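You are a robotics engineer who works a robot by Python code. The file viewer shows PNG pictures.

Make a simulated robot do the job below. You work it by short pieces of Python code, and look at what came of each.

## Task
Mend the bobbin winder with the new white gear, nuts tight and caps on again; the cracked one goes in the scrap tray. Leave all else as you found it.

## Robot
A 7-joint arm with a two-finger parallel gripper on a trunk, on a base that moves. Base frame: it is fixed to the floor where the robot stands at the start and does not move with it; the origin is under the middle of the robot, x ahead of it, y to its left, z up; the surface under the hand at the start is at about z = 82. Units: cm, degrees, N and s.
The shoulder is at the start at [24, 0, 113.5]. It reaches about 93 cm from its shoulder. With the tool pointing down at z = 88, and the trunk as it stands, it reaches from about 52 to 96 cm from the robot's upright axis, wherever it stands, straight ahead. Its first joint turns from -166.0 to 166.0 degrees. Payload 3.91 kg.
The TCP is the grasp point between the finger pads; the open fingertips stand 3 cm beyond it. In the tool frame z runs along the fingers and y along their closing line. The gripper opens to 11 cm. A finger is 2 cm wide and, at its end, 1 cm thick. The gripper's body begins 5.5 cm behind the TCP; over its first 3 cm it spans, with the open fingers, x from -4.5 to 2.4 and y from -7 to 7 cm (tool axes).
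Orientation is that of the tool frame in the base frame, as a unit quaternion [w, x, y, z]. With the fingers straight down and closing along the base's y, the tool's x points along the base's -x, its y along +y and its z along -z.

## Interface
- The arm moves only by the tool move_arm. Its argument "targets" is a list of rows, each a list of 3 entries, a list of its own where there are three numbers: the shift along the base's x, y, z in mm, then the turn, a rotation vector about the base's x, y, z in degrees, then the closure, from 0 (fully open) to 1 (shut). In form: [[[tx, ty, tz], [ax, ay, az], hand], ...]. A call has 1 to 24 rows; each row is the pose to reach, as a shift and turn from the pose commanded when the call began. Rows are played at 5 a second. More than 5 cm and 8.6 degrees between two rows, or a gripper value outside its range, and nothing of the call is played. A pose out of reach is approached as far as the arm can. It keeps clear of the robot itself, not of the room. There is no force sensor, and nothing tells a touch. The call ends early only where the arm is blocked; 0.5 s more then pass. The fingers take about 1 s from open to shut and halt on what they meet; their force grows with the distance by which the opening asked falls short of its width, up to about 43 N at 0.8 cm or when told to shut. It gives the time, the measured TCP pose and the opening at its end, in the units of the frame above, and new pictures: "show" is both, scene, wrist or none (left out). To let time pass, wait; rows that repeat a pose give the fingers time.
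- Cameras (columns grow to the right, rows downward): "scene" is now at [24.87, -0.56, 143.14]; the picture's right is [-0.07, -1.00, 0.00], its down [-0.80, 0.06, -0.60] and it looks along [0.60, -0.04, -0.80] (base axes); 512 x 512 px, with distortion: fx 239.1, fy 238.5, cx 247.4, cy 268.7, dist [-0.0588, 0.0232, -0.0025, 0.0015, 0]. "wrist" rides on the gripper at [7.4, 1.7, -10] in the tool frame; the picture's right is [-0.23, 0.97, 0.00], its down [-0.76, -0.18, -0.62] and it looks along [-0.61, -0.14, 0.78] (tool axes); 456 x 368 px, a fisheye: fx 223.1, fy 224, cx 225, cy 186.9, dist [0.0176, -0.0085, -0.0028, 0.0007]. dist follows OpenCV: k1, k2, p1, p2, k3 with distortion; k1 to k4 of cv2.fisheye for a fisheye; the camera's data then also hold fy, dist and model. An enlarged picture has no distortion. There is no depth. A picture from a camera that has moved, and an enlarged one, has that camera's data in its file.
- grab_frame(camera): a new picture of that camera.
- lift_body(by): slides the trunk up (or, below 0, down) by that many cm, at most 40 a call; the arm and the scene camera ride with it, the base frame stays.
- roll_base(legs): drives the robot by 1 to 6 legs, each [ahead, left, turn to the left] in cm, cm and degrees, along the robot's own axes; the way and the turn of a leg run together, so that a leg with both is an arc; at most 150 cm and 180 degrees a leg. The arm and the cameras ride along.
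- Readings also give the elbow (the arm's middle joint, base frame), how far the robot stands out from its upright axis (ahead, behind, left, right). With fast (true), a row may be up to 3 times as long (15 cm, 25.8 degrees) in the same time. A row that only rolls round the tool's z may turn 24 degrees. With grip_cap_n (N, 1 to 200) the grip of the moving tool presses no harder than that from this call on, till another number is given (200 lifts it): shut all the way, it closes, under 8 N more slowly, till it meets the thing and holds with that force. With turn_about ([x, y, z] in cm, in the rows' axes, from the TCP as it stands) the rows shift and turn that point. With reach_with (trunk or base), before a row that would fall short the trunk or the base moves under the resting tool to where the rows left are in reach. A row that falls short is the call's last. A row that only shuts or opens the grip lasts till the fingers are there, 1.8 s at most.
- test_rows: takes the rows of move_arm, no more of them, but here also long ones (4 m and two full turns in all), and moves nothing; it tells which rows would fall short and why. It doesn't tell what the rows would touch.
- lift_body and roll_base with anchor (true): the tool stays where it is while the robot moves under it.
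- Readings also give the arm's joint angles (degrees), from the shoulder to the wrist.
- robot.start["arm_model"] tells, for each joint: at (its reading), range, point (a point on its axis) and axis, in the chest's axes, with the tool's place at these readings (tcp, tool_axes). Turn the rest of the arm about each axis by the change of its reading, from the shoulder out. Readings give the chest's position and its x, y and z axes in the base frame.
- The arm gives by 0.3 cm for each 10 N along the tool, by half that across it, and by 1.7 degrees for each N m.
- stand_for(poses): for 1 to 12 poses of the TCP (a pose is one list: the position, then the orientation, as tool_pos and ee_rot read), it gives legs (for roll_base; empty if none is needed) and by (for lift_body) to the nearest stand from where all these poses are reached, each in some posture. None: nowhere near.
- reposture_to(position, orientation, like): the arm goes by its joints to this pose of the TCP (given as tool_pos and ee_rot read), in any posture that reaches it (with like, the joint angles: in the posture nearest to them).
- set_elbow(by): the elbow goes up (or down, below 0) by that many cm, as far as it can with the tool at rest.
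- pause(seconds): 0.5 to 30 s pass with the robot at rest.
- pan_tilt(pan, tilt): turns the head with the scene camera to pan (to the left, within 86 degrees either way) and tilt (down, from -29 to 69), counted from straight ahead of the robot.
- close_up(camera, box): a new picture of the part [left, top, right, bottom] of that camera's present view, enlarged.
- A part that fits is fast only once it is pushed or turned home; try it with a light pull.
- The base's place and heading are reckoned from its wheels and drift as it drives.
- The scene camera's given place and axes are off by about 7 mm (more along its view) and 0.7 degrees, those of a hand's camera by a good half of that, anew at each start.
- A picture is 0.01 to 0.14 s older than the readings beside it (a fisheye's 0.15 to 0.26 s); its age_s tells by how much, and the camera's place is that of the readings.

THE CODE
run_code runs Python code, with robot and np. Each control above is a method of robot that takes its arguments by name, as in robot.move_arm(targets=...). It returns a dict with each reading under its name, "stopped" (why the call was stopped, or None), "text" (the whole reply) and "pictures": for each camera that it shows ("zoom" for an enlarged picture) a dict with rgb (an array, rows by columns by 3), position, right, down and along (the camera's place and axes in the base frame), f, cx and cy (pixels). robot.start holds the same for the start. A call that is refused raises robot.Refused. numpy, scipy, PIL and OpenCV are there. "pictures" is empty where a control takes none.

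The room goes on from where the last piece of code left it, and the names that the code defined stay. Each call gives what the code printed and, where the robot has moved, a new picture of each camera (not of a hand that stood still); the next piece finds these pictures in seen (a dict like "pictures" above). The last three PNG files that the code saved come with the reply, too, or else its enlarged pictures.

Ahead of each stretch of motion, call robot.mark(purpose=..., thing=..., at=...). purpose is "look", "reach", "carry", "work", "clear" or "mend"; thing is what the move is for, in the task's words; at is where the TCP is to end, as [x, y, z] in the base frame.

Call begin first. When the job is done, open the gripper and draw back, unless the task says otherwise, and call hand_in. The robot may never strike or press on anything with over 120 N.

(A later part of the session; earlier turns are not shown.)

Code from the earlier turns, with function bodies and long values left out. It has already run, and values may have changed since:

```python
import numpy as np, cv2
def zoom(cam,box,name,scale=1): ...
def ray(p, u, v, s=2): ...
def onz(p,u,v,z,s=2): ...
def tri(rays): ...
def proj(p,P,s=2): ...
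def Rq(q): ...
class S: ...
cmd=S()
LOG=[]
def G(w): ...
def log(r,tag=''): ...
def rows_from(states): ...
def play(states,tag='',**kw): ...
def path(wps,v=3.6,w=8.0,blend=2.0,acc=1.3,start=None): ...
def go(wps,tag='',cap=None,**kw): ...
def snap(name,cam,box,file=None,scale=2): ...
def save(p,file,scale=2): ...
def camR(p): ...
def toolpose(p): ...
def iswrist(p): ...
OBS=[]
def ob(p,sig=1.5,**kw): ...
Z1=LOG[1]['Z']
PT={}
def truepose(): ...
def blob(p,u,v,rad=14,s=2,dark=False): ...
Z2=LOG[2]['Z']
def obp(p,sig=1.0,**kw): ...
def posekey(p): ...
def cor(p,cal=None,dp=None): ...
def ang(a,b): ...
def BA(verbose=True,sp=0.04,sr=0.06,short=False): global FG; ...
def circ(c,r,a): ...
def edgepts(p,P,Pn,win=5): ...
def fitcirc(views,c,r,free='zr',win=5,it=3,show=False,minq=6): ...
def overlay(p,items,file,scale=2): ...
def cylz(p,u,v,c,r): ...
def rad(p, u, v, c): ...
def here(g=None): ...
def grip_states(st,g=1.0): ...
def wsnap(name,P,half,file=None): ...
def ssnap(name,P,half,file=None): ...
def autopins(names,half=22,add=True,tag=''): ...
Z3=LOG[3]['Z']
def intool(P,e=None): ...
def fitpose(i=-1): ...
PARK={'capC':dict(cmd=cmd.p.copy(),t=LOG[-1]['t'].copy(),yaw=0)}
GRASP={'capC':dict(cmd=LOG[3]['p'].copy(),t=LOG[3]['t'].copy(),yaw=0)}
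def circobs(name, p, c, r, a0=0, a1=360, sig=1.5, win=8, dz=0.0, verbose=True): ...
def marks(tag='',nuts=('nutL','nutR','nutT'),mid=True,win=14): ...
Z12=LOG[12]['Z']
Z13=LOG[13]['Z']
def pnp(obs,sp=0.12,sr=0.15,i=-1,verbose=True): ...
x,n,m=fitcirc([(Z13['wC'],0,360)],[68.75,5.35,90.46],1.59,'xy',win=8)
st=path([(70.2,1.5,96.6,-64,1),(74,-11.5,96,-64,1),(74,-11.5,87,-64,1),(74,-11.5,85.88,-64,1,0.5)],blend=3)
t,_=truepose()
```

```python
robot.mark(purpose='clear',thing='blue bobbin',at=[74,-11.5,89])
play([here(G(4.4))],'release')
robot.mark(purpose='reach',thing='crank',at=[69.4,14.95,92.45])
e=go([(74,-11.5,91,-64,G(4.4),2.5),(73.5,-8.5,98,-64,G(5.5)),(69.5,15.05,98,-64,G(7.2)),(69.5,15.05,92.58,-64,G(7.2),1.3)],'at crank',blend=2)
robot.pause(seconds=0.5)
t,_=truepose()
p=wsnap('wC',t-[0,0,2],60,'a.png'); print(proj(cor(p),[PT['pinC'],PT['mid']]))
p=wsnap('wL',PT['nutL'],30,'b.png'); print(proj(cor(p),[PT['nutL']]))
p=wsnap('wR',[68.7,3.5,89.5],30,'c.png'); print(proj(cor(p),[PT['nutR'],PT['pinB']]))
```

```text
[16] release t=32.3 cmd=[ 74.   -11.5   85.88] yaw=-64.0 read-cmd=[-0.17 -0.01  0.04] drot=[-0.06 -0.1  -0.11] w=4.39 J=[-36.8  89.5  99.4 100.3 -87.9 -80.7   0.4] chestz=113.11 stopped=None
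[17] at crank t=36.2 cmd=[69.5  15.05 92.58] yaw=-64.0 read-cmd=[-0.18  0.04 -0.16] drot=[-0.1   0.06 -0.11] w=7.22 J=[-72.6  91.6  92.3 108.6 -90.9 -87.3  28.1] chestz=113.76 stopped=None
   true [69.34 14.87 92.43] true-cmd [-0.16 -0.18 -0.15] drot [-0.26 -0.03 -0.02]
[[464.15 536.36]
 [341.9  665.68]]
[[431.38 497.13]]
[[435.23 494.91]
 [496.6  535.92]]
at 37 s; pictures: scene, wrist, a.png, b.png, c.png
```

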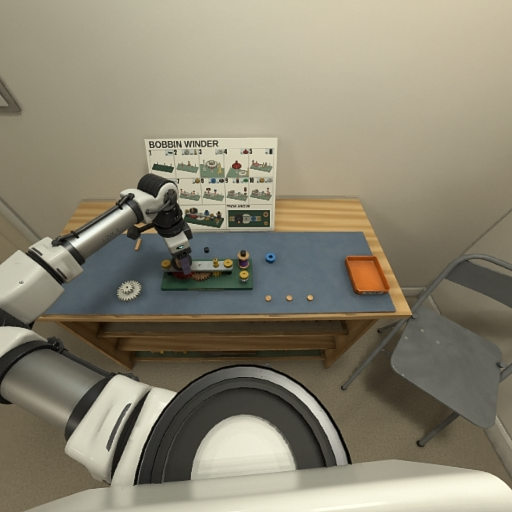

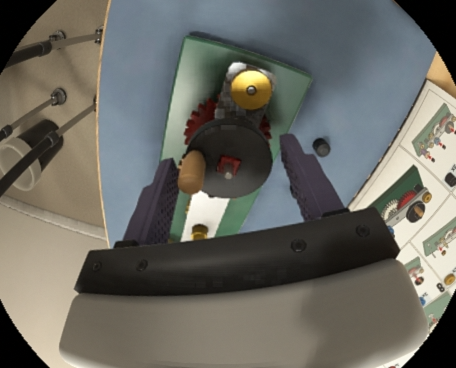

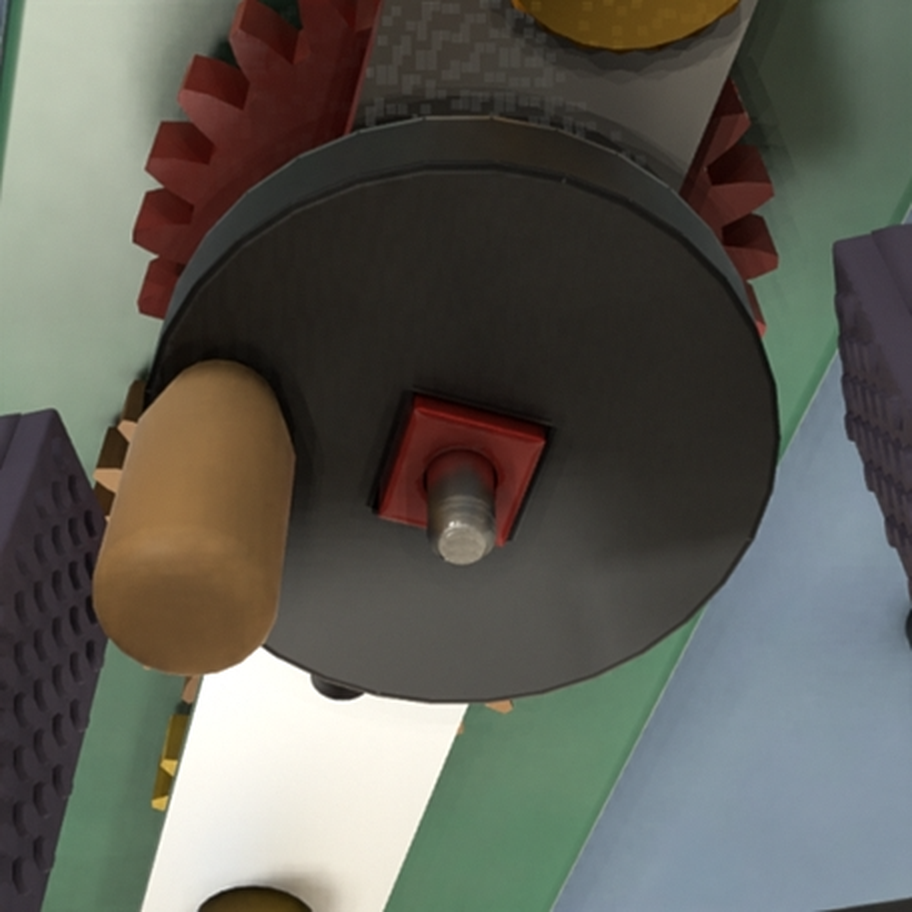

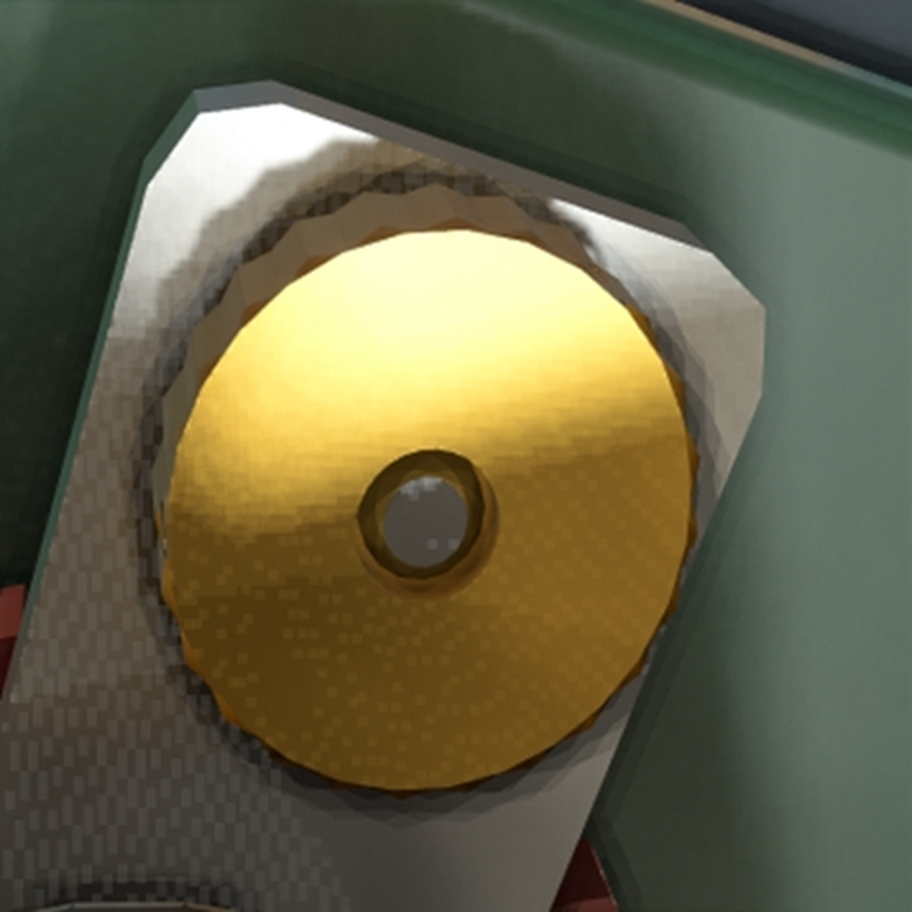

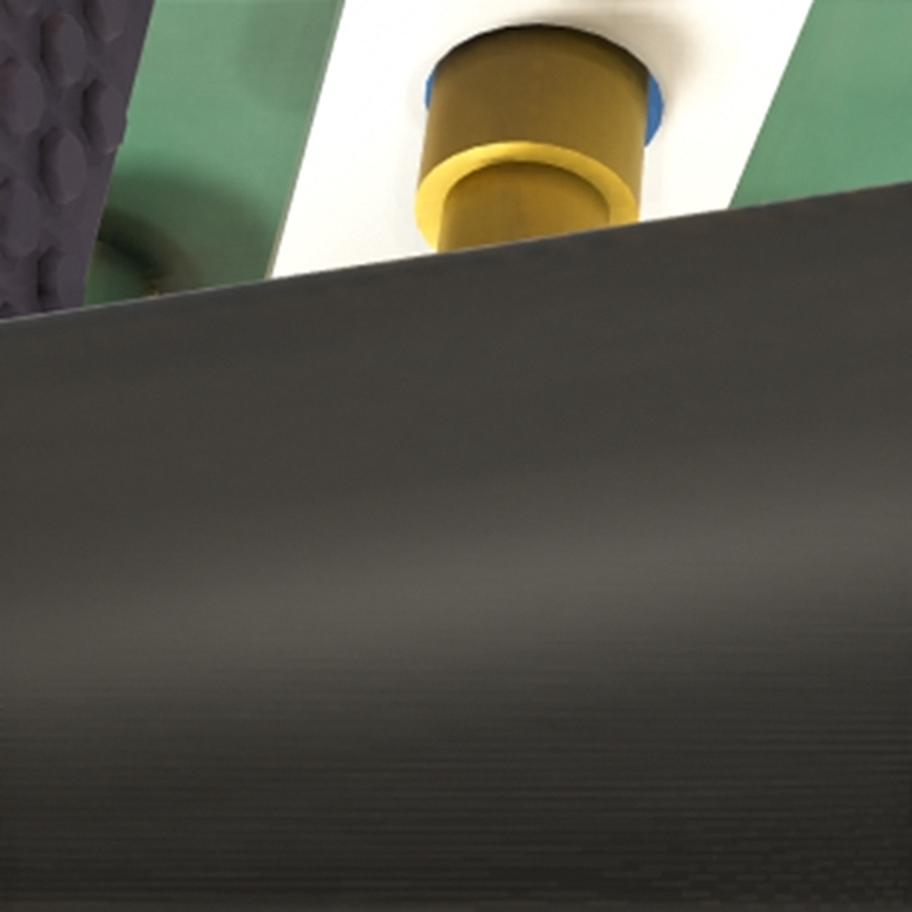

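```python
Z17=LOG[17]['Z']
ob(Z17['wC'],1.5,pinC=(463,543)); ob(Z17['wL'],3,nutL=(425,521))
x,n,m=fitcirc([(Z17['wC'],0,360)],[69.38,14.95,90.29],2.9,'xy',win=8); print(x,n,m)
BA(sp=0.09,sr=0.1,short=True); t=fitpose(17)
x,n,m=fitcirc([(Z17['wC'],0,360)],[69.38,14.95,90.29],2.9,'xy',win=8); print(x,n,m,intool(x[:3]),intool(PT['pinC']))
d=PT['pinC'][:2]-t[:2]; print(d)
d=np.clip(d,-0.12,0.12)
st=[(cmd.p[0]+d[0],cmd.p[1]+d[1],cmd.p[2],-64,G(6.6))]
play(grip_states(st),'grip crank',grip_cap_n=25)
t,_=truepose()
p=wsnap('wC',t-[0,0,2],60,'a.png'); print(proj(cor(p),[PT['pinC'],PT['mid']]))
p=wsnap('wL',PT['nutL'],30,'b.png'); print(proj(cor(p),[PT['nutL']]))
```

```text
[69.39 14.85 90.29  2.9 ] 76 0.3
w [ 0.13 -0.09  0.12 -0.14 -0.17 -0.25] [0.15 0.12 0.08 0.03 0.05 0.07]
s [ 0.02  0.38  0.19 -0.38 -0.48  0.87] [0.21 0.19 0.11 0.21 0.23 0.2 ]
fg [0.96 3.  ] [0.01 0.05] {'s1': 7.55, 's2': 3.39, 'w0': 11.11, 'w1': 7.54, 'w12': 4.55, 'w2': 3.79, 'w7': 3.17}
capB [68.76  5.38 92.24] [0.05 0.05 0.09]
capC [69.38 14.95 92.23] [0.04 0.04 0.08]
capS [70.97 -2.72 90.86] [0.05 0.07 0.09]
gear [64.77 31.47 85.11] [0.06 0.05 0.1 ]
mid [69.06 10.15 87.81] [0.04 0.04 0.09]
nutL [69.7  19.74 89.  ] [0.04 0.04 0.09]
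nutR [68.54  1.87 89.05] [0.05 0.06 0.09]
nutT [65.15 -2.56 87.64] [0.05 0.07 0.1 ]
pinB [68.78  5.34 91.54] [0.04 0.06 0.09]
pinC [69.41 14.93 91.48] [0.04 0.04 0.08]
pkB [79.    9.05 84.35] [0.7  0.22 1.19]
pkC [79.53 14.96 83.96] [0.16 0.05 0.26]
chi2 49.62018918335982 dof 152
   fit 17 [69.33 14.95 92.43] fit-cmd [-0.17 -0.1  -0.15] drot [-0.24 -0.03 -0.01]
[69.39 14.93 90.29  2.9 ] 75 0.32 [-0.04  0.04  2.14] [-0.05  0.06  0.95]
[ 0.07 -0.03]
[18] grip crank t=38.3 cmd=[69.57 15.02 92.58] yaw=-64.0 read-cmd=[-0.12 -0.05  0.01] drot=[-0.1   0.06 -0.11] w=5.68 J=[-72.4  91.6  92.2 108.3 -90.9 -87.3  28.1] chestz=113.76 stopped=None
   true [69.39 14.94 92.44] true-cmd [-0.18 -0.08 -0.14] drot [-0.13 -0.01 -0.02]
[[456.2  539.75]
 [335.87 670.28]]
[[432.59 496.28]]
at 38 s; pictures: scene, wrist, a.png, b.png
```

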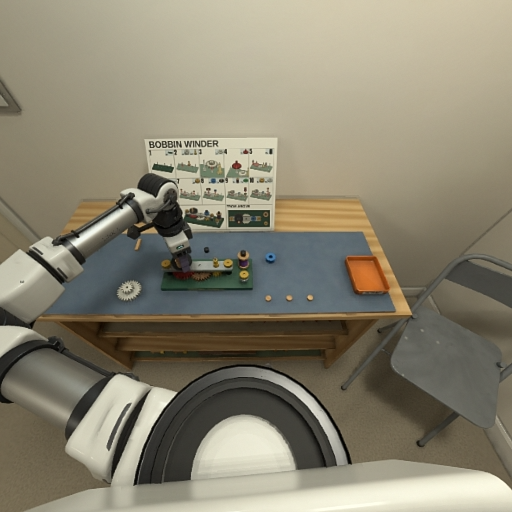

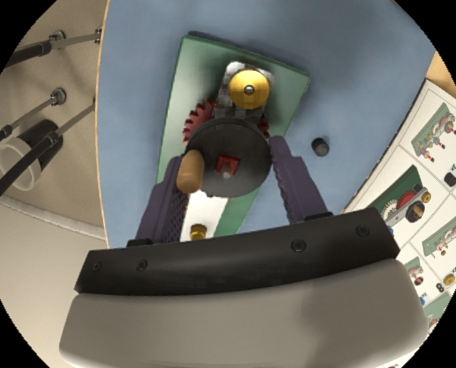

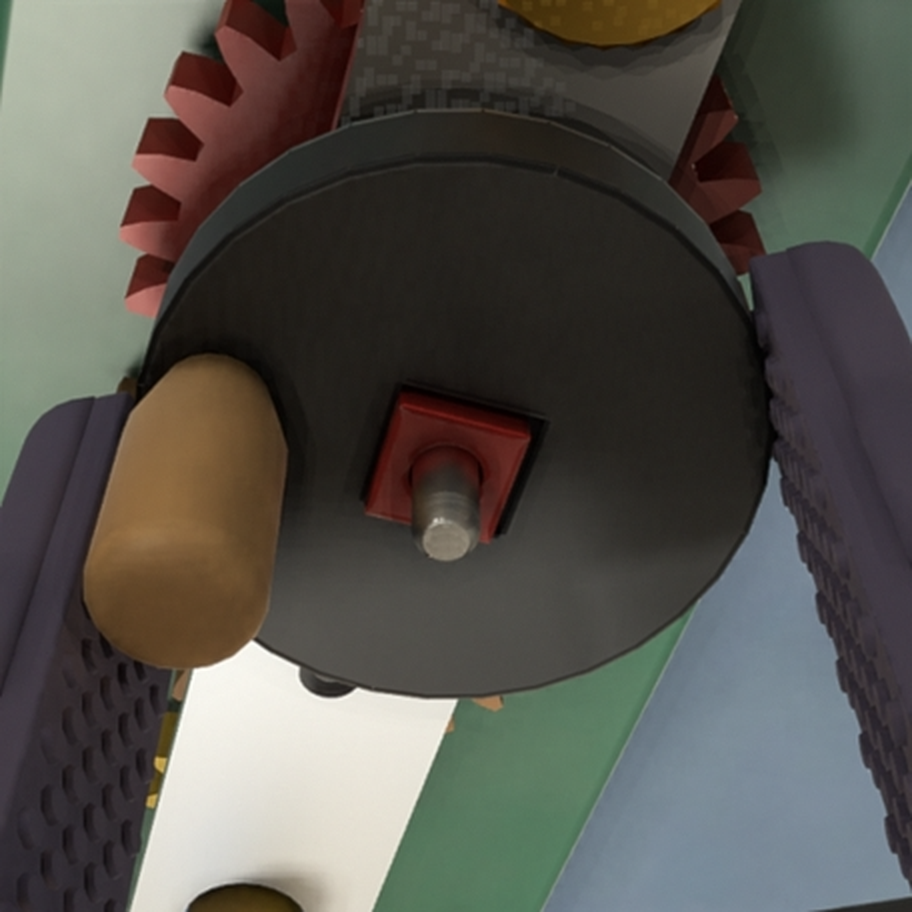

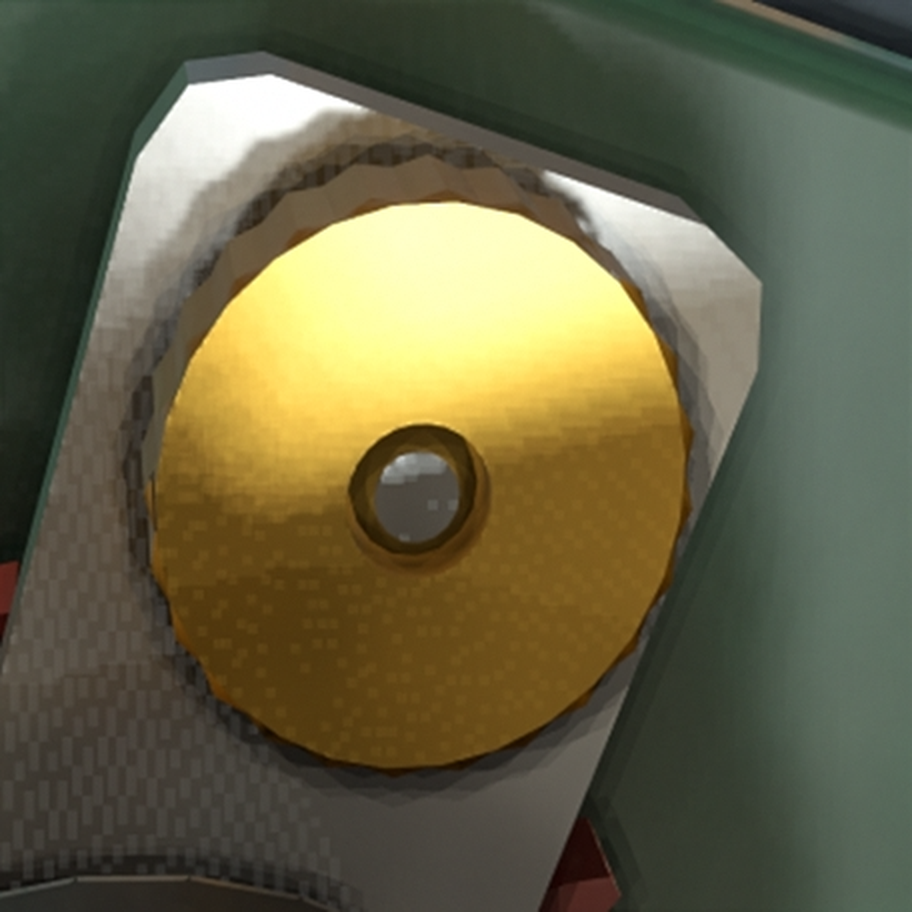

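```python
Z18=LOG[18]['Z']
ob(Z18['wC'],1.5,pinC=(446,540)); ob(Z18['wL'],3,nutL=(416,496))
pnp([(PT['pinC'],Z18['wC'],446,540,1.5),(PT['nutL'],Z18['wL'],416,496,3)])
x,n,m=fitcirc([(Z18['wC'],0,360)],[69.42,14.95,90.29],2.9,'xy',win=8); print(x,n,m,intool(x[:3]),intool(PT['pinC']))
GRASP['crank']=dict(cmd=cmd.p.copy(),t=LOG[18]['t'].copy(),yaw=-64,intool=intool(x[:3]))
robot.mark(purpose='carry',thing='crank',at=[75.5,32.5,85.8])
e=go([(69.53,15.0,92.8,-64,1,0.4),(69.53,15.0,96.3,-64,1,0.8)],'lift crank',blend=0.1)
t,_=truepose()
p=wsnap('wC',t-[0,0,3.5],60,'a.png'); ssnap('sC',t-[0,0,5],22,'b.png')
```

```text
pnp [ 0.   -0.01  0.04  0.08  0.01 -0.01] res [ 0.23  0.01 -0.18 -0.02]
   fit -1 [69.48 14.95 92.43] fit-cmd [-0.1  -0.07 -0.15] drot [-0.13 -0.02  0.02]
[69.46 14.98 90.29  2.9 ] 70 0.31 [ 0.04 -0.    2.14] [ 0.01 -0.08  0.95]
[19] lift crank t=39.9 cmd=[69.53 15.   96.3 ] yaw=-64.0 read-cmd=[-0.17 -0.1   0.05] drot=[-0.1   0.06 -0.11] w=5.68 J=[-72.5  95.1  88.6 108.1 -95.4 -89.7  28.3] chestz=113.31 stopped=None
   true [69.46 14.84 96.15] true-cmd [-0.07 -0.16 -0.15] drot [-0.12  0.05 -0.04]
at 40 s; pictures: scene, wrist, a.png, b.png
```

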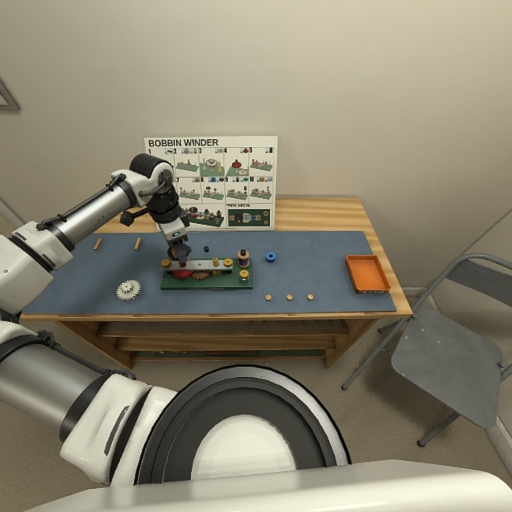

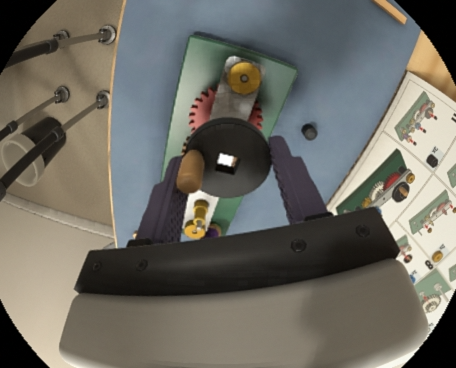

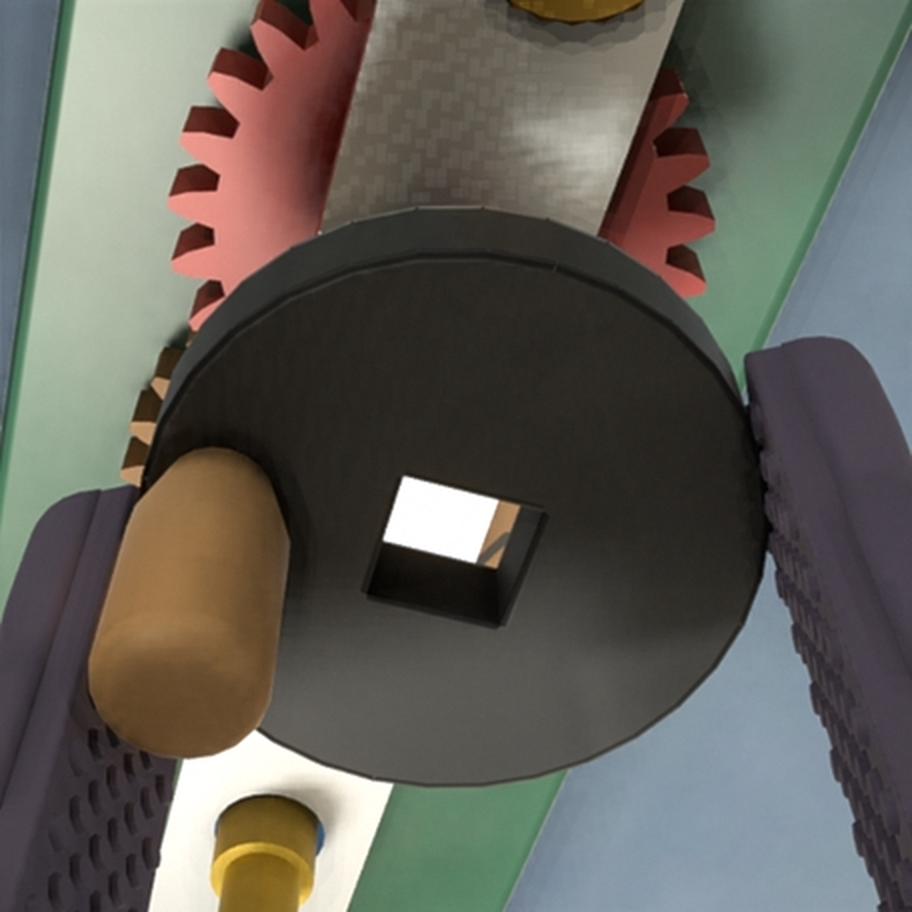

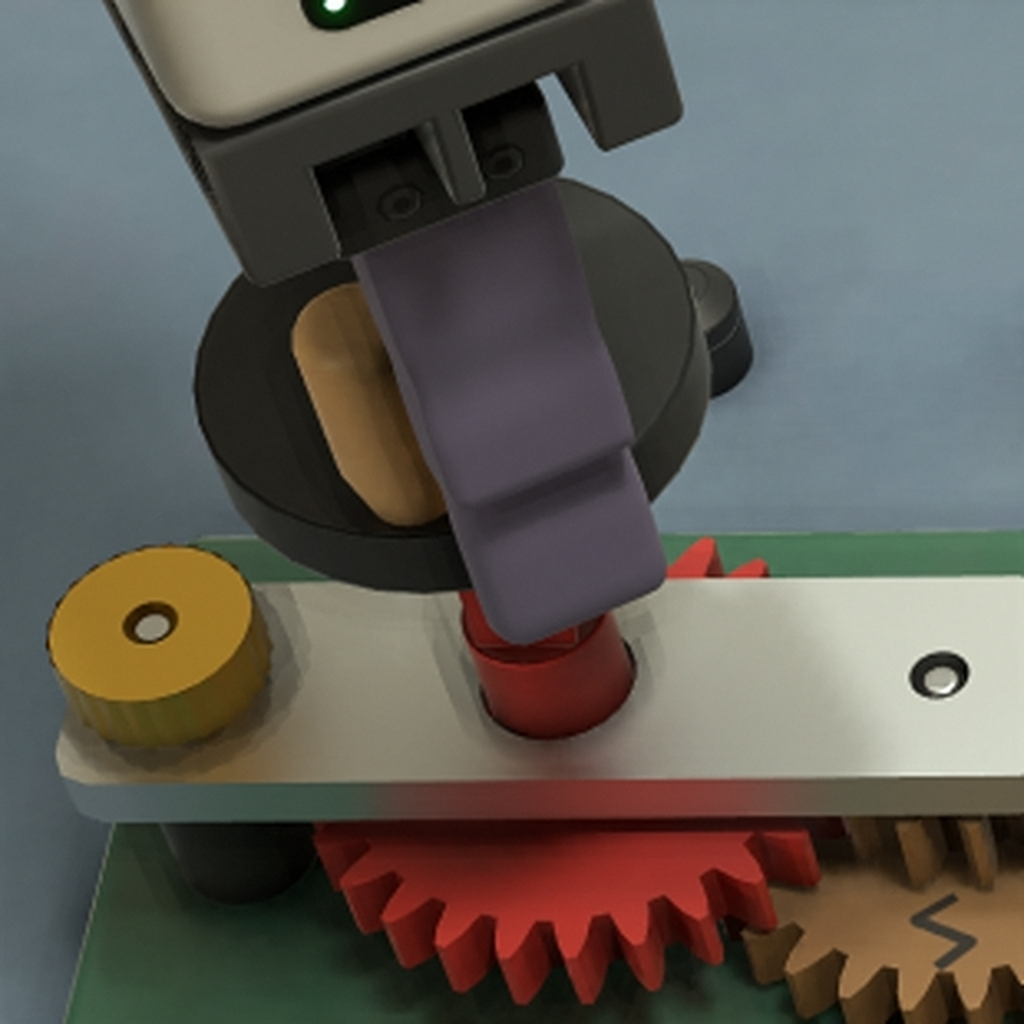

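```python
st=path([(71,19.5,96.6,-64,1),(75.5,33,95,-64,1),(75.5,33,87,-64,1),(75.5,33,85.88,-64,1,0.5)],blend=3)
play(st,'crank on mat')
t,_=truepose()
PARK['crank']=dict(cmd=cmd.p.copy(),t=t.copy(),yaw=-64)
p=wsnap('wC',t-[0,0,3.5],60,'a.png'); ssnap('sC',t-[0,0,2.5],22,'b.png'); wsnap('wG',PT['gear'],45,'c.png')
```

```text
[20] crank on mat t=42.4 cmd=[75.5  33.   85.88] yaw=-64.0 read-cmd=[-0.22  0.16  0.04] drot=[0.   0.   0.15] w=5.68 J=[-70.3  85.7  95.3  74.8 -87.2 -83.8  59. ] chestz=113.48 stopped=None
   true [75.44 33.02 85.9 ] true-cmd [-0.06  0.02  0.02] drot [-0.11 -0.12  0.02]
at 42 s; pictures: scene, wrist, a.png, b.png, c.png
```

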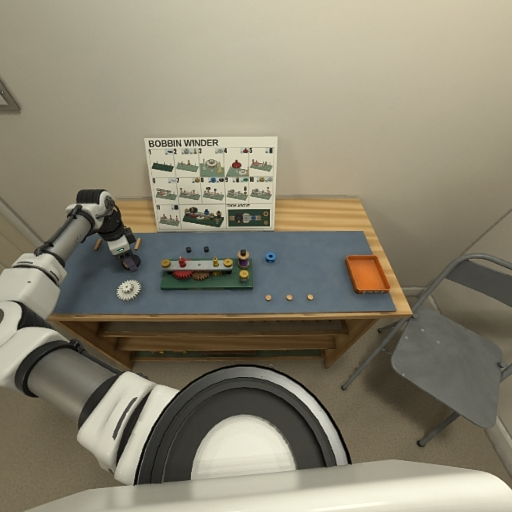

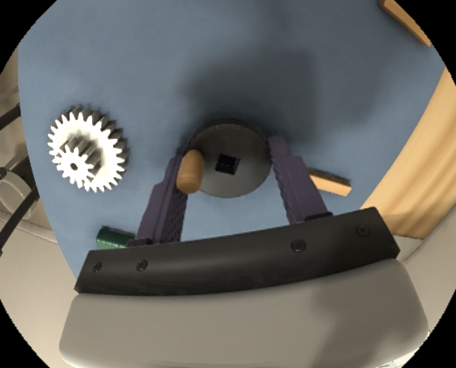

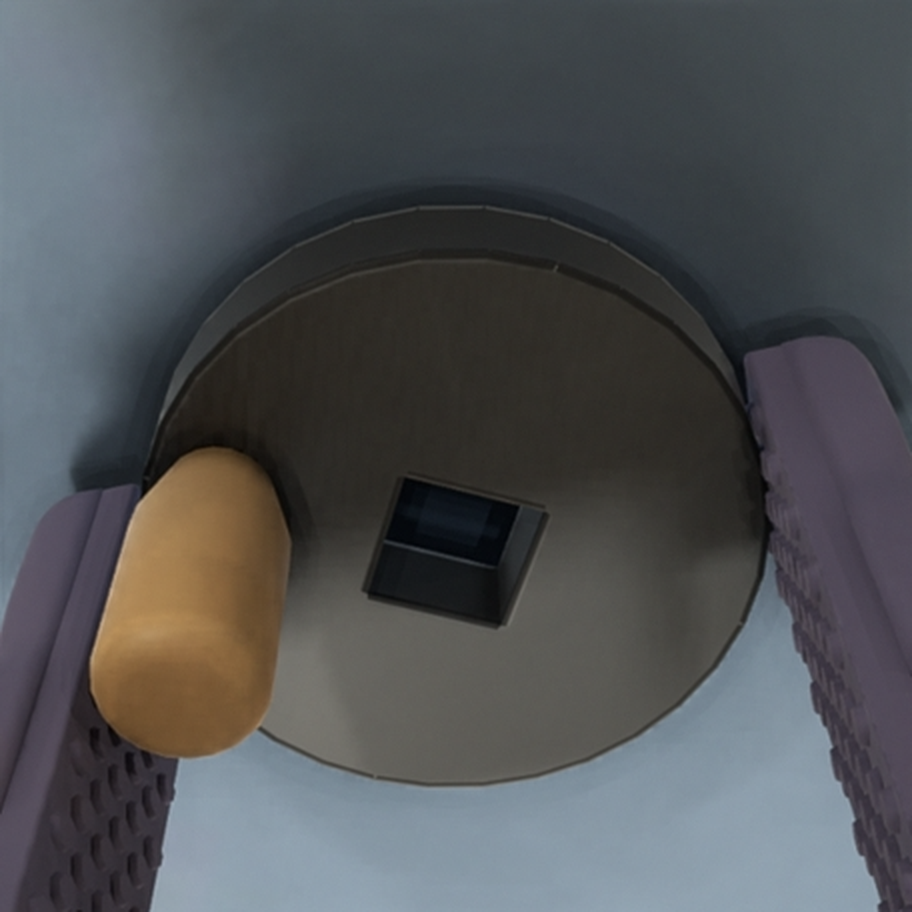

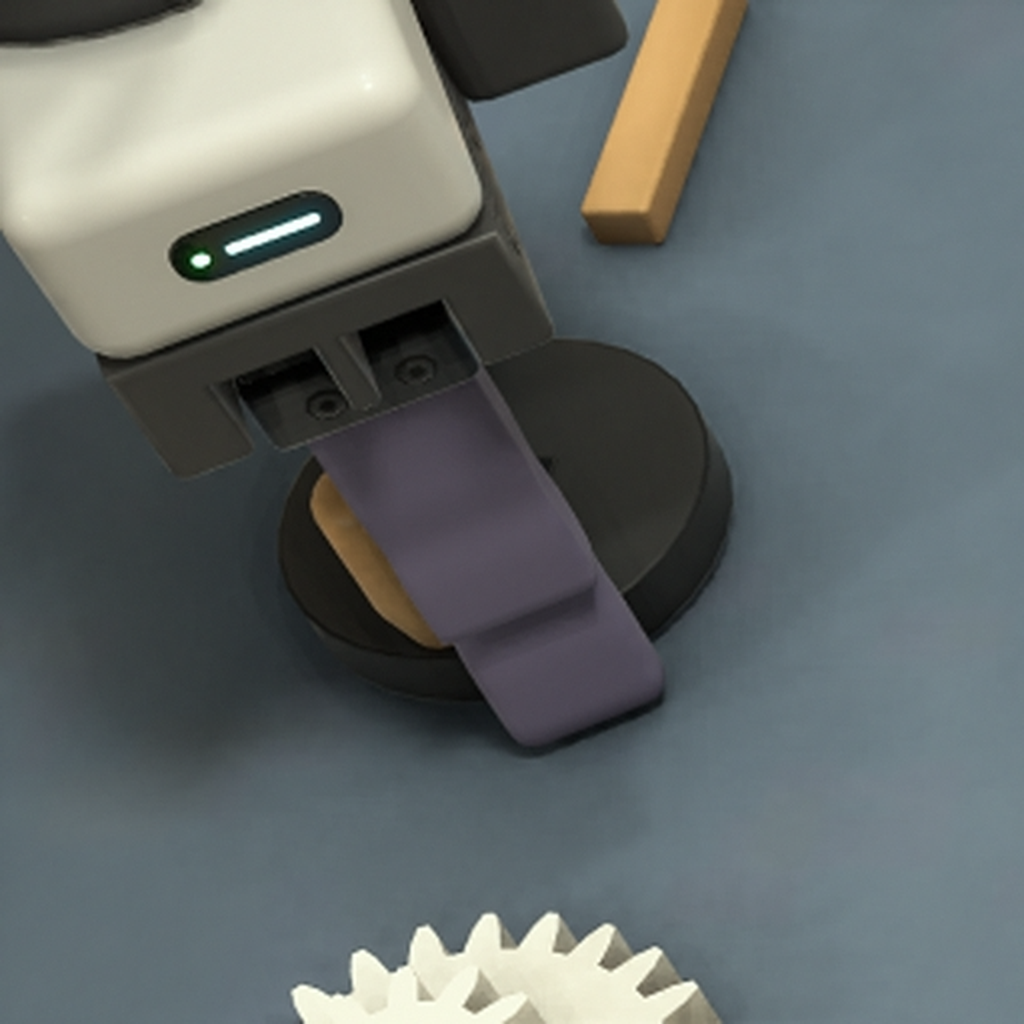

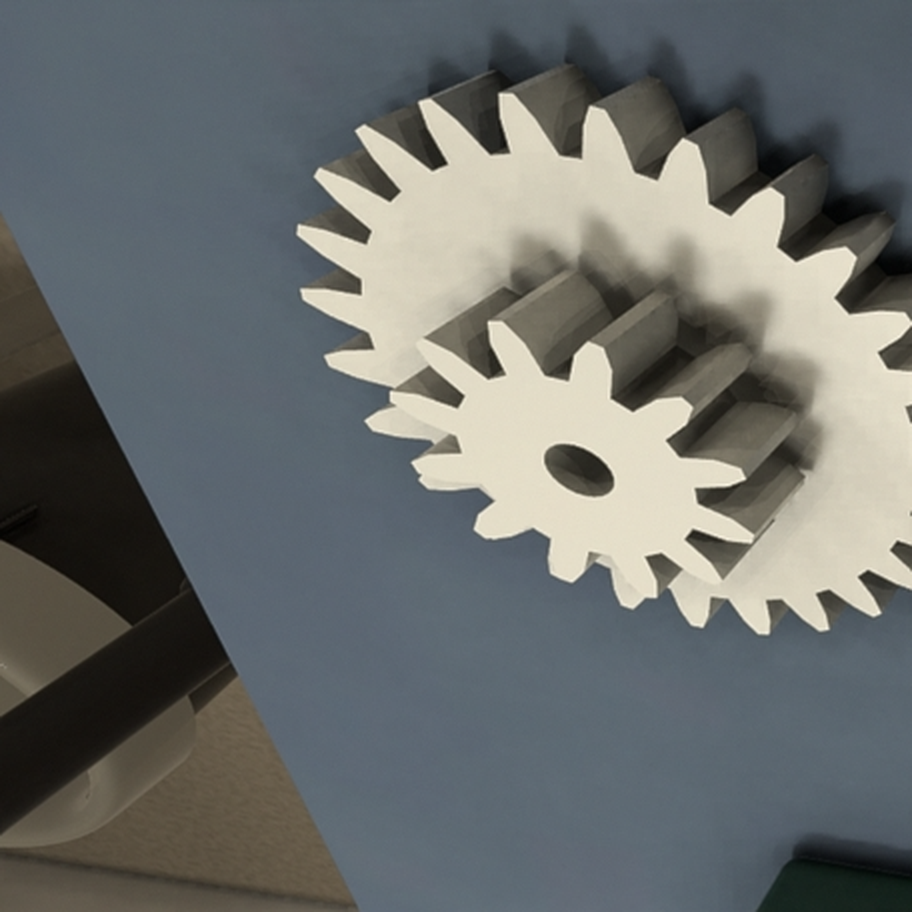

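```python
Z20=LOG[20]['Z'];Z19=LOG[19]['Z'];Z14=LOG[14]['Z']
ob(Z20['wG'],2,gear=(579,470))
ob(Z19['sC'],2.5,nutL=(152,626),mid=(940,679))
# bridge top corners at the left end
ob(Z17['wL'],3,brA=(147,189),brB=(281,103),brC=(713,254),brD=(765,310),brBb=(272,80))
ob(Z2['wL'],2,brA=(459,431),brB=(505,468)); ob(Z19['sC'],3,brA=(88,782),brB=(56,744)); ob(Z1['wL'],2,brA=(724,473),brB=(771,504),brC=(799,634),brD=(769,668))
BA(sp=0.09,sr=0.1,short=True)
nL=PT['nutL']
print(fitcirc([(Z17['wL'],0,360),(Z2['wL'],0,360),(Z1['wL'],0,360),(Z19['sC'],0,360),(Z3['p_nutL'],0,360)],nL+[0,0,.1],1.23,'xyzr'))
print([cylz(Z19['sC'],160,v,nL,1.3) for v in (703,747)],[cylz(Z2['wL'],420,v,nL,1.3) for v in (504,477)])
for y in (-185,-195,135,140):
    print(y,robot.test_rows(targets=rows_from([(69.7,19.75,96,-64,0),(69.7,19.75,91.3,-64,0),(69.7,19.75,91.3,y,0)]))['text'][:300])
```

```text
w [ 0.03 -0.11  0.14 -0.13 -0.19 -0.27] [0.14 0.11 0.07 0.03 0.05 0.06]
s [-0.03  0.54  0.19 -0.51 -0.5   0.76] [0.19 0.17 0.1  0.2  0.22 0.19]
fg [0.96 3.  ] [0.01 0.05] {'s1': 7.54, 's2': 3.4, 'w0': 11.12, 'w1': 7.55, 'w12': 4.55, 'w2': 3.79, 'w7': 3.17}
brA [68.15 20.61 87.9 ] [0.04 0.04 0.09]
brB [68.69 21.1  87.99] [0.04 0.04 0.09]
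brC [70.91 20.93 87.79] [0.06 0.04 0.16]
brD [71.05 20.8  88.52] [0.06 0.04 0.17]
capB [68.76  5.38 92.25] [0.04 0.05 0.08]
capC [69.38 14.96 92.23] [0.04 0.03 0.08]
capS [70.98 -2.73 90.86] [0.05 0.07 0.09]
gear [64.8  31.5  85.06] [0.05 0.05 0.09]
mid [69.07 10.15 87.81] [0.04 0.04 0.08]
nutL [69.7  19.74 89.02] [0.04 0.04 0.08]
nutR [68.55  1.86 89.05] [0.04 0.05 0.09]
nutT [65.15 -2.57 87.63] [0.05 0.07 0.1 ]
pinB [68.78  5.35 91.54] [0.04 0.05 0.09]
pinC [69.4  14.93 91.49] [0.04 0.04 0.08]
pkB [79.03  9.04 84.31] [0.69 0.21 1.16]
pkC [79.55 14.96 83.93] [0.16 0.05 0.25]
chi2 177.12594660672096 dof 174
  big brD [765 310] [-5.63  9.38]
  big brB [771 504] [-6.26 -0.66]
  big brC [799 634] [-3.74  0.06]
  big brD [769 668] [17.93 -0.66]
(array([69.68, 19.74, 89.14,  1.22]), 442, 0.52)
[np.float64(89.0707022989805), np.float64(88.22492152417149)] [np.float64(89.23131356551374), np.float64(88.3157668757483)]
-185 every row is in reach
-195 every row is in reach
135 every row is in reach
140 every row is in reach
at 42 s; pictures: scene, wrist
```

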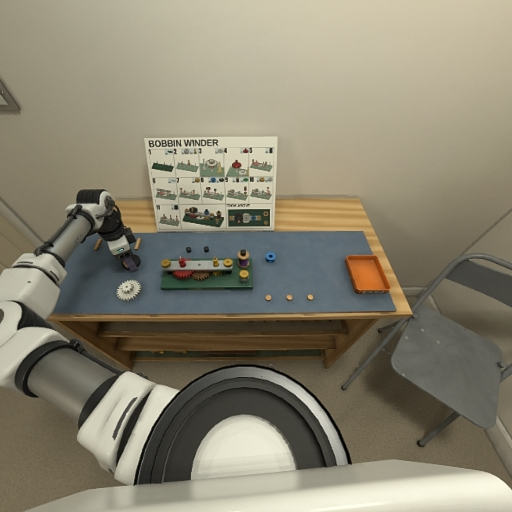

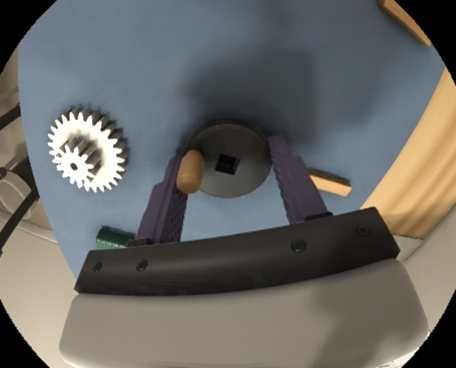

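```python
OBS[:]=[o for o in OBS if not o[0].startswith('br')]
BA(sp=0.09,sr=0.1,short=True)
robot.mark(purpose='clear',thing='crank',at=[75.5,33,91])
play([here(G(7.2))],'release')
robot.mark(purpose='reach',thing='left nut',at=[69.7,19.75,91.25])
st=path([(75.5,33,91,-64,G(7.2),2.5),(75,31.5,96.3,-85,G(5.5)),(69.82,19.8,96.3,-180,G(3.8)),(69.82,19.8,93.4,-188,G(3.8),1.3)],blend=2,w=8.4)
print(len(st))
e=play(st,'above nut L')
robot.pause(seconds=0.5)
t,_=truepose()
p=wsnap('wC',PT['nutL'],40,'a.png'); print(proj(cor(p),[PT['nutL']]))
p=wsnap('wM',[69.2,12.5,89.5],45,'b.png'); print(proj(cor(p),[PT['pinC'],PT['mid']]))
p=wsnap('wR',[68.7,3.5,89.5],30,'c.png'); print(proj(cor(p),[PT['nutR'],PT['pinB']]))
```

```text
w [ 0.06 -0.13  0.12 -0.13 -0.18 -0.26] [0.14 0.11 0.07 0.03 0.05 0.07]
s [-0.04  0.55  0.19 -0.5  -0.51  0.75] [0.19 0.18 0.11 0.2  0.23 0.19]
fg [0.96 3.  ] [0.01 0.05] {'s1': 7.54, 's2': 3.4, 'w0': 11.12, 'w1': 7.55, 'w12': 4.55, 'w2': 3.79, 'w7': 3.17}
capB [68.76  5.37 92.23] [0.04 0.05 0.08]
capC [69.38 14.95 92.22] [0.04 0.03 0.08]
capS [70.98 -2.75 90.84] [0.05 0.07 0.09]
gear [64.8  31.49 85.04] [0.05 0.05 0.09]
mid [69.07 10.14 87.79] [0.04 0.04 0.08]
nutL [69.71 19.74 88.98] [0.04 0.04 0.08]
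nutR [68.54  1.85 89.03] [0.04 0.05 0.09]
nutT [65.15 -2.58 87.62] [0.05 0.07 0.1 ]
pinB [68.78  5.33 91.53] [0.04 0.05 0.09]
pinC [69.41 14.92 91.48] [0.04 0.04 0.08]
pkB [78.95  9.06 84.44] [0.69 0.21 1.16]
pkC [79.57 14.95 83.89] [0.16 0.05 0.25]
chi2 57.63471492212 dof 162
[21] release t=43.1 cmd=[75.5  33.   85.88] yaw=-64.0 read-cmd=[-0.22  0.16  0.04] drot=[-0.06 -0.1  -0.01] w=7.18 J=[-70.2  85.7  95.3  74.8 -87.3 -83.8  59.1] chestz=113.48 stopped=None
19
[22] above nut L t=47.7 cmd=[69.82 19.8  93.4 ] yaw=-188.0 read-cmd=[-0.08 -0.06  0.06] drot=[ 0.11 -0.01 -0.02] w=3.81 J=[-75.3  90.2  89.9 104.2 -90.1 -90.2 159.1] chestz=113.83 stopped=None
   true [69.64 19.63 93.5 ] true-cmd [-0.18 -0.17  0.1 ] drot [0.12 0.1  0.01]
[[456.31 475.32]]
[[167.19 688.9 ]
 [571.23 374.85]]
[[462.17 477.7 ]
 [316.15 627.69]]
at 48 s; pictures: scene, wrist, a.png, b.png, c.png
```

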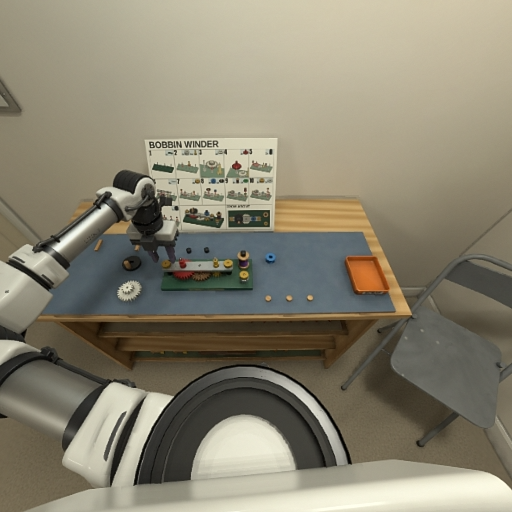

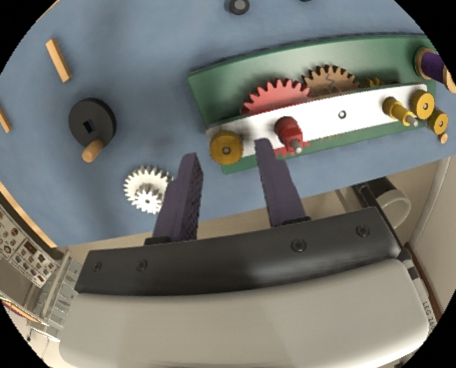

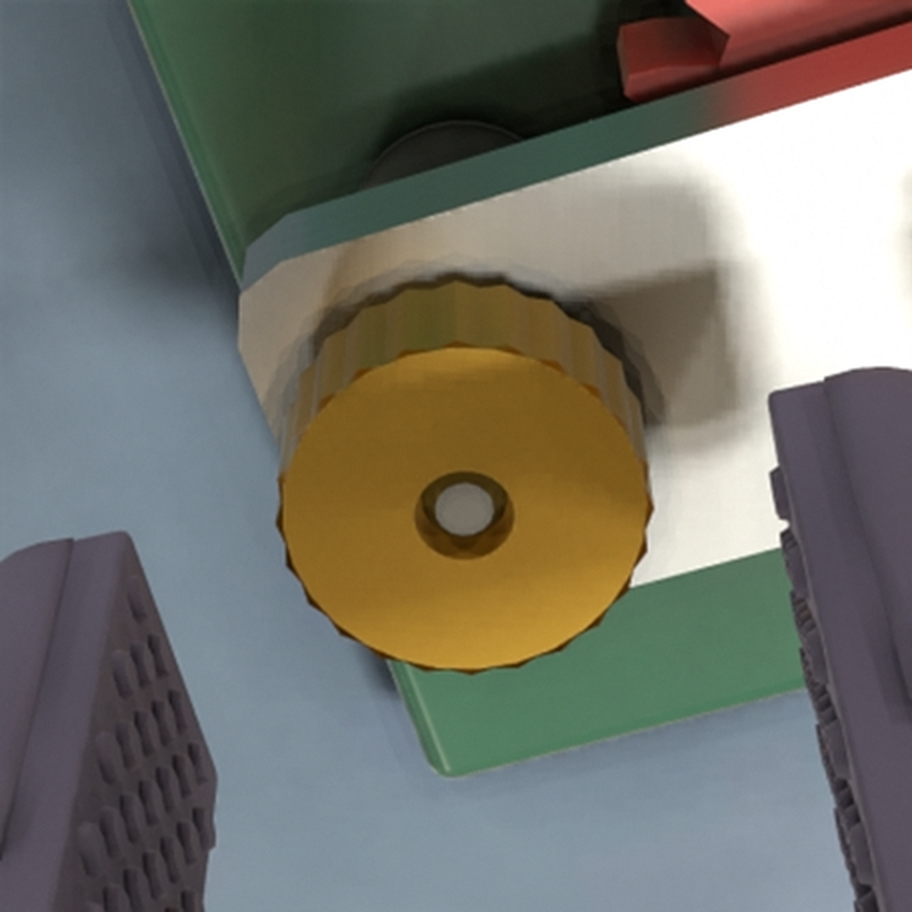

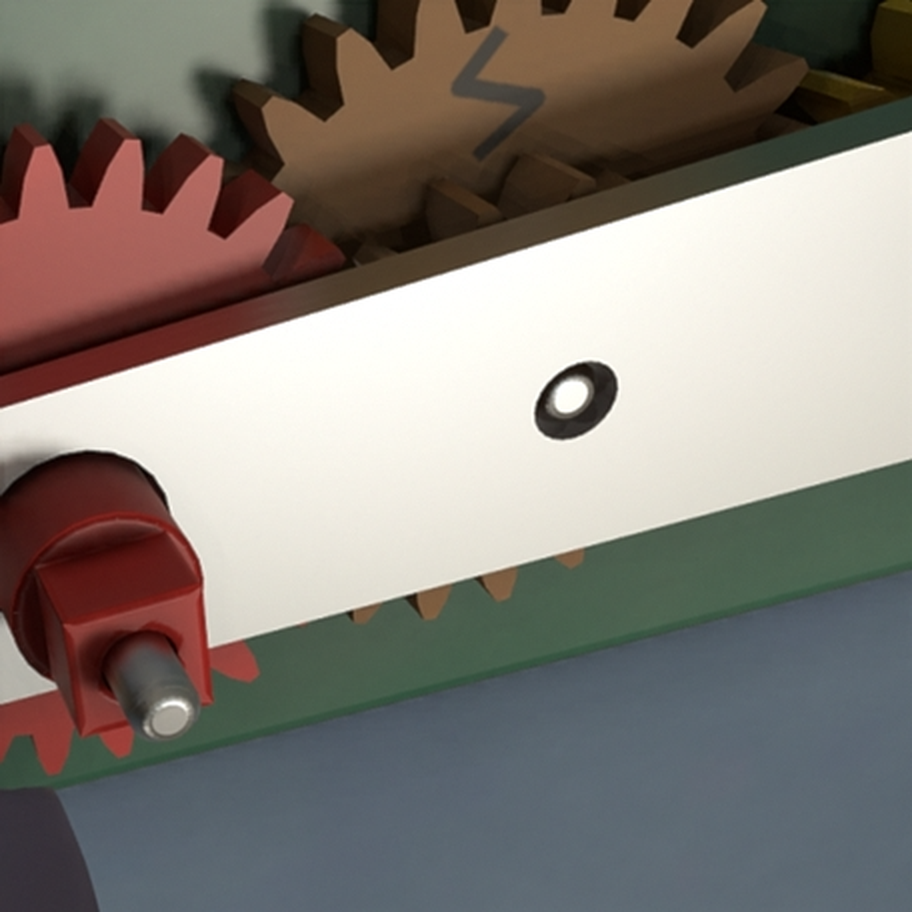

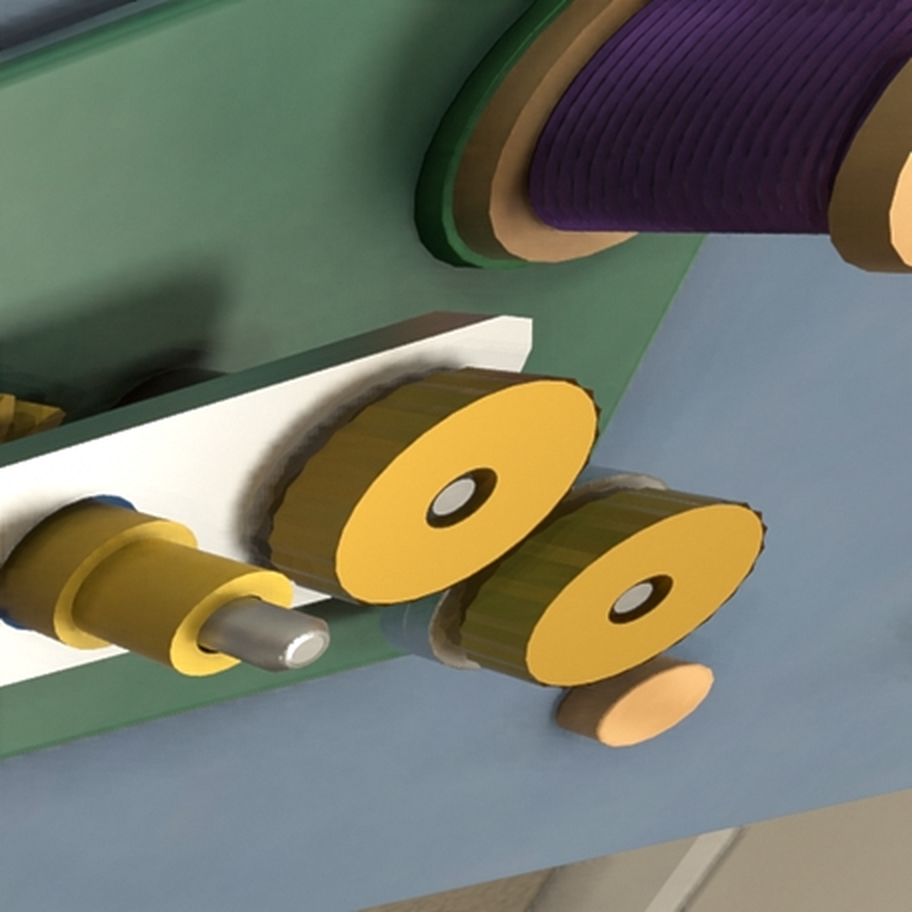

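```python
Z22=LOG[22]['Z']
obp(Z22['wC'],1.5,nutL=(464,509)); obp(Z22['wM'],1.5,mid=(571,396)); ob(Z22['wM'],1.5,pinC=(169,717)); obp(Z22['wR'],2,nutR=(455,495),nutT=(631,598)); ob(Z22['wR'],2,pinB=(306,649))
BA(sp=0.09,sr=0.1)
for i in (0,1,2,3,7,12,13,17,18,22): fitpose(i)
```

```text
nutL (464, 509) 463.7 508.9 27.5
mid (571, 396) 569.8 395.1 18.0
nutR (455, 495) 453.5 496.5 17.4
nutT (631, 598) 631.9 598.7 17.7
w [-0.05 -0.02  0.17 -0.16 -0.21 -0.3 ] [0.12 0.07 0.06 0.02 0.04 0.06]
s [ 0.09  0.45  0.23 -0.41 -0.35  0.79] [0.18 0.16 0.1  0.18 0.21 0.19]
fg [0.97 3.  ] [0.01 0.05] {'s1': 7.55, 's2': 3.4, 'w0': 11.14, 'w1': 7.56, 'w12': 4.56, 'w2': 3.8, 'w7': 3.18}
capB [68.73  5.39 92.26] [0.04 0.04 0.08]
capC [69.35 14.96 92.26] [0.04 0.03 0.07]
capS [70.96 -2.72 90.87] [0.05 0.07 0.08]
gear [64.79 31.5  85.09] [0.04 0.04 0.08]
mid [69.06 10.16 87.82] [0.03 0.04 0.08]
nutL [69.67 19.75 89.05] [0.03 0.03 0.07]
nutR [68.53  1.87 89.06] [0.04 0.05 0.08]
nutT [65.14 -2.55 87.64] [0.04 0.06 0.08]
pinB [68.76  5.36 91.55] [0.04 0.05 0.08]
pinC [69.37 14.95 91.54] [0.03 0.03 0.07]
pkB [79.09  9.03 84.21] [0.67 0.21 1.13]
pkC [79.49 14.96 84.03] [0.15 0.04 0.24]
[0.0, 24.86, -0.56, 143.1] [ 0.01  0.   -0.03 -0.   -0.01  0.  ]
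[0.0, 24.87, -0.56, 142.98] [ 0.01  0.02 -0.03 -0.03 -0.    0.04]
[0.0, 24.87, -0.56, 143.14] [-0.   -0.    0.    0.02  0.01 -0.04]
[0.0, 24.87, -0.56, 143.21] [ 0. -0.  0.  0.  0. -0.]
[0.0, 24.87, -0.55, 142.97] [-0.02 -0.01  0.    0.01  0.01 -0.03]
[0.0, 24.87, -0.55, 143.02] [-0.01  0.    0.   -0.01 -0.    0.01]
[0.0, 24.87, -0.55, 143.21] [-0.   -0.01  0.02  0.02  0.    0.01]
[1.0, 49.54, 44.22, 121.67] [-0.05  0.05 -0.09 -0.09  0.    0.04]
[1.0, 58.35, 25.67, 112.99] [ 0.02  0.03 -0.03 -0.04  0.03 -0.09]
[1.0, 61.37, 7.14, 103.82] [ 0.03 -0.02  0.01 -0.04 -0.12  0.04]
[1.0, 61.92, 16.54, 107.43] [-0.05  0.01 -0.02 -0.05 -0.03 -0.08]
[1.0, 61.94, 16.61, 103.72] [ 0.03  0.01 -0.01  0.    0.04 -0.  ]
[1.0, 66.93, 12.61, 102.11] [ 0.   -0.03  0.02  0.04  0.04 -0.03]
[1.0, 67.17, 12.66, 105.11] [ 0.04  0.    0.01  0.02  0.07 -0.01]
[1.0, 67.62, 22.31, 102.39] [ 0.02  0.   -0.01 -0.03  0.07  0.02]
[1.0, 67.68, 22.36, 102.42] [-0.   -0.01  0.01  0.06  0.    0.  ]
[1.0, 71.56, 10.79, 95.94] [-0.01 -0.01 -0.01  0.02 -0.04  0.02]
[1.0, 71.76, 16.72, 95.83] [-0.01 -0.01 -0.    0.03 -0.02  0.02]
[1.0, 73.7, 40.43, 95.88] [-0.04  0.05 -0.01 -0.1  -0.06  0.13]
[1.0, 76.75, 16.9, 103.48] [-0.02 -0.02  0.04  0.16 -0.   -0.05]
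chi2 68.81416863897581 dof 174
fing [ 2.81  1.94 -0.54 -0.7   0.06  0.04 -0.99  0.05  1.18 -0.95 -1.42  0.71 -0.15 -0.36  0.51 -0.46  0.45  1.02  0.85  0.4  -1.97 -0.69  0.4  -1.24
 -1.54 -0.43 -0.04  1.04  1.29  5.62  1.02  3.03  0.4  -0.24 -0.33  0.18 -0.22  0.66 -1.54 -0.19  0.47  3.76]
   fit 0 [ 56.86  42.51 111.71] fit-cmd [ 0.18  0.12 -0.02] drot [-0.01 -0.04 -0.04]
   fit 1 [ 65.75  24.04 102.92] fit-cmd [ 0.25  0.04 -0.08] drot [ 0.18 -0.21  0.03]
   fit 2 [69.27 14.79 97.36] fit-cmd [-0.1  -0.01 -0.14] drot [-0.2  -0.02  0.12]
   fit 3 [69.33 14.96 93.71] fit-cmd [-0.16  0.01 -0.19] drot [-0.05  0.08  0.18]
   fit 7 [68.76  5.33 93.88] fit-cmd [-0.19 -0.01 -0.04] drot [ 0.02 -0.17  0.06]
   fit 12 [68.91  5.32 95.12] fit-cmd [-0.04 -0.06 -0.18] drot [-0.08 -0.08 -0.07]
   fit 13 [68.68  5.22 92.11] fit-cmd [-0.15 -0.2  -0.08] drot [-0.19 -0.03 -0.07]
   fit 17 [69.31 14.94 92.44] fit-cmd [-0.19 -0.11 -0.14] drot [-0.24 -0.03 -0.03]
   fit 18 [69.46 14.94 92.44] fit-cmd [-0.12 -0.08 -0.14] drot [-0.13 -0.02 -0.01]
   fit 22 [69.8  19.62 93.45] fit-cmd [-0.02 -0.18  0.05] drot [0.1  0.08 0.05]
at 48 s; pictures: none, as the robot has not moved
```

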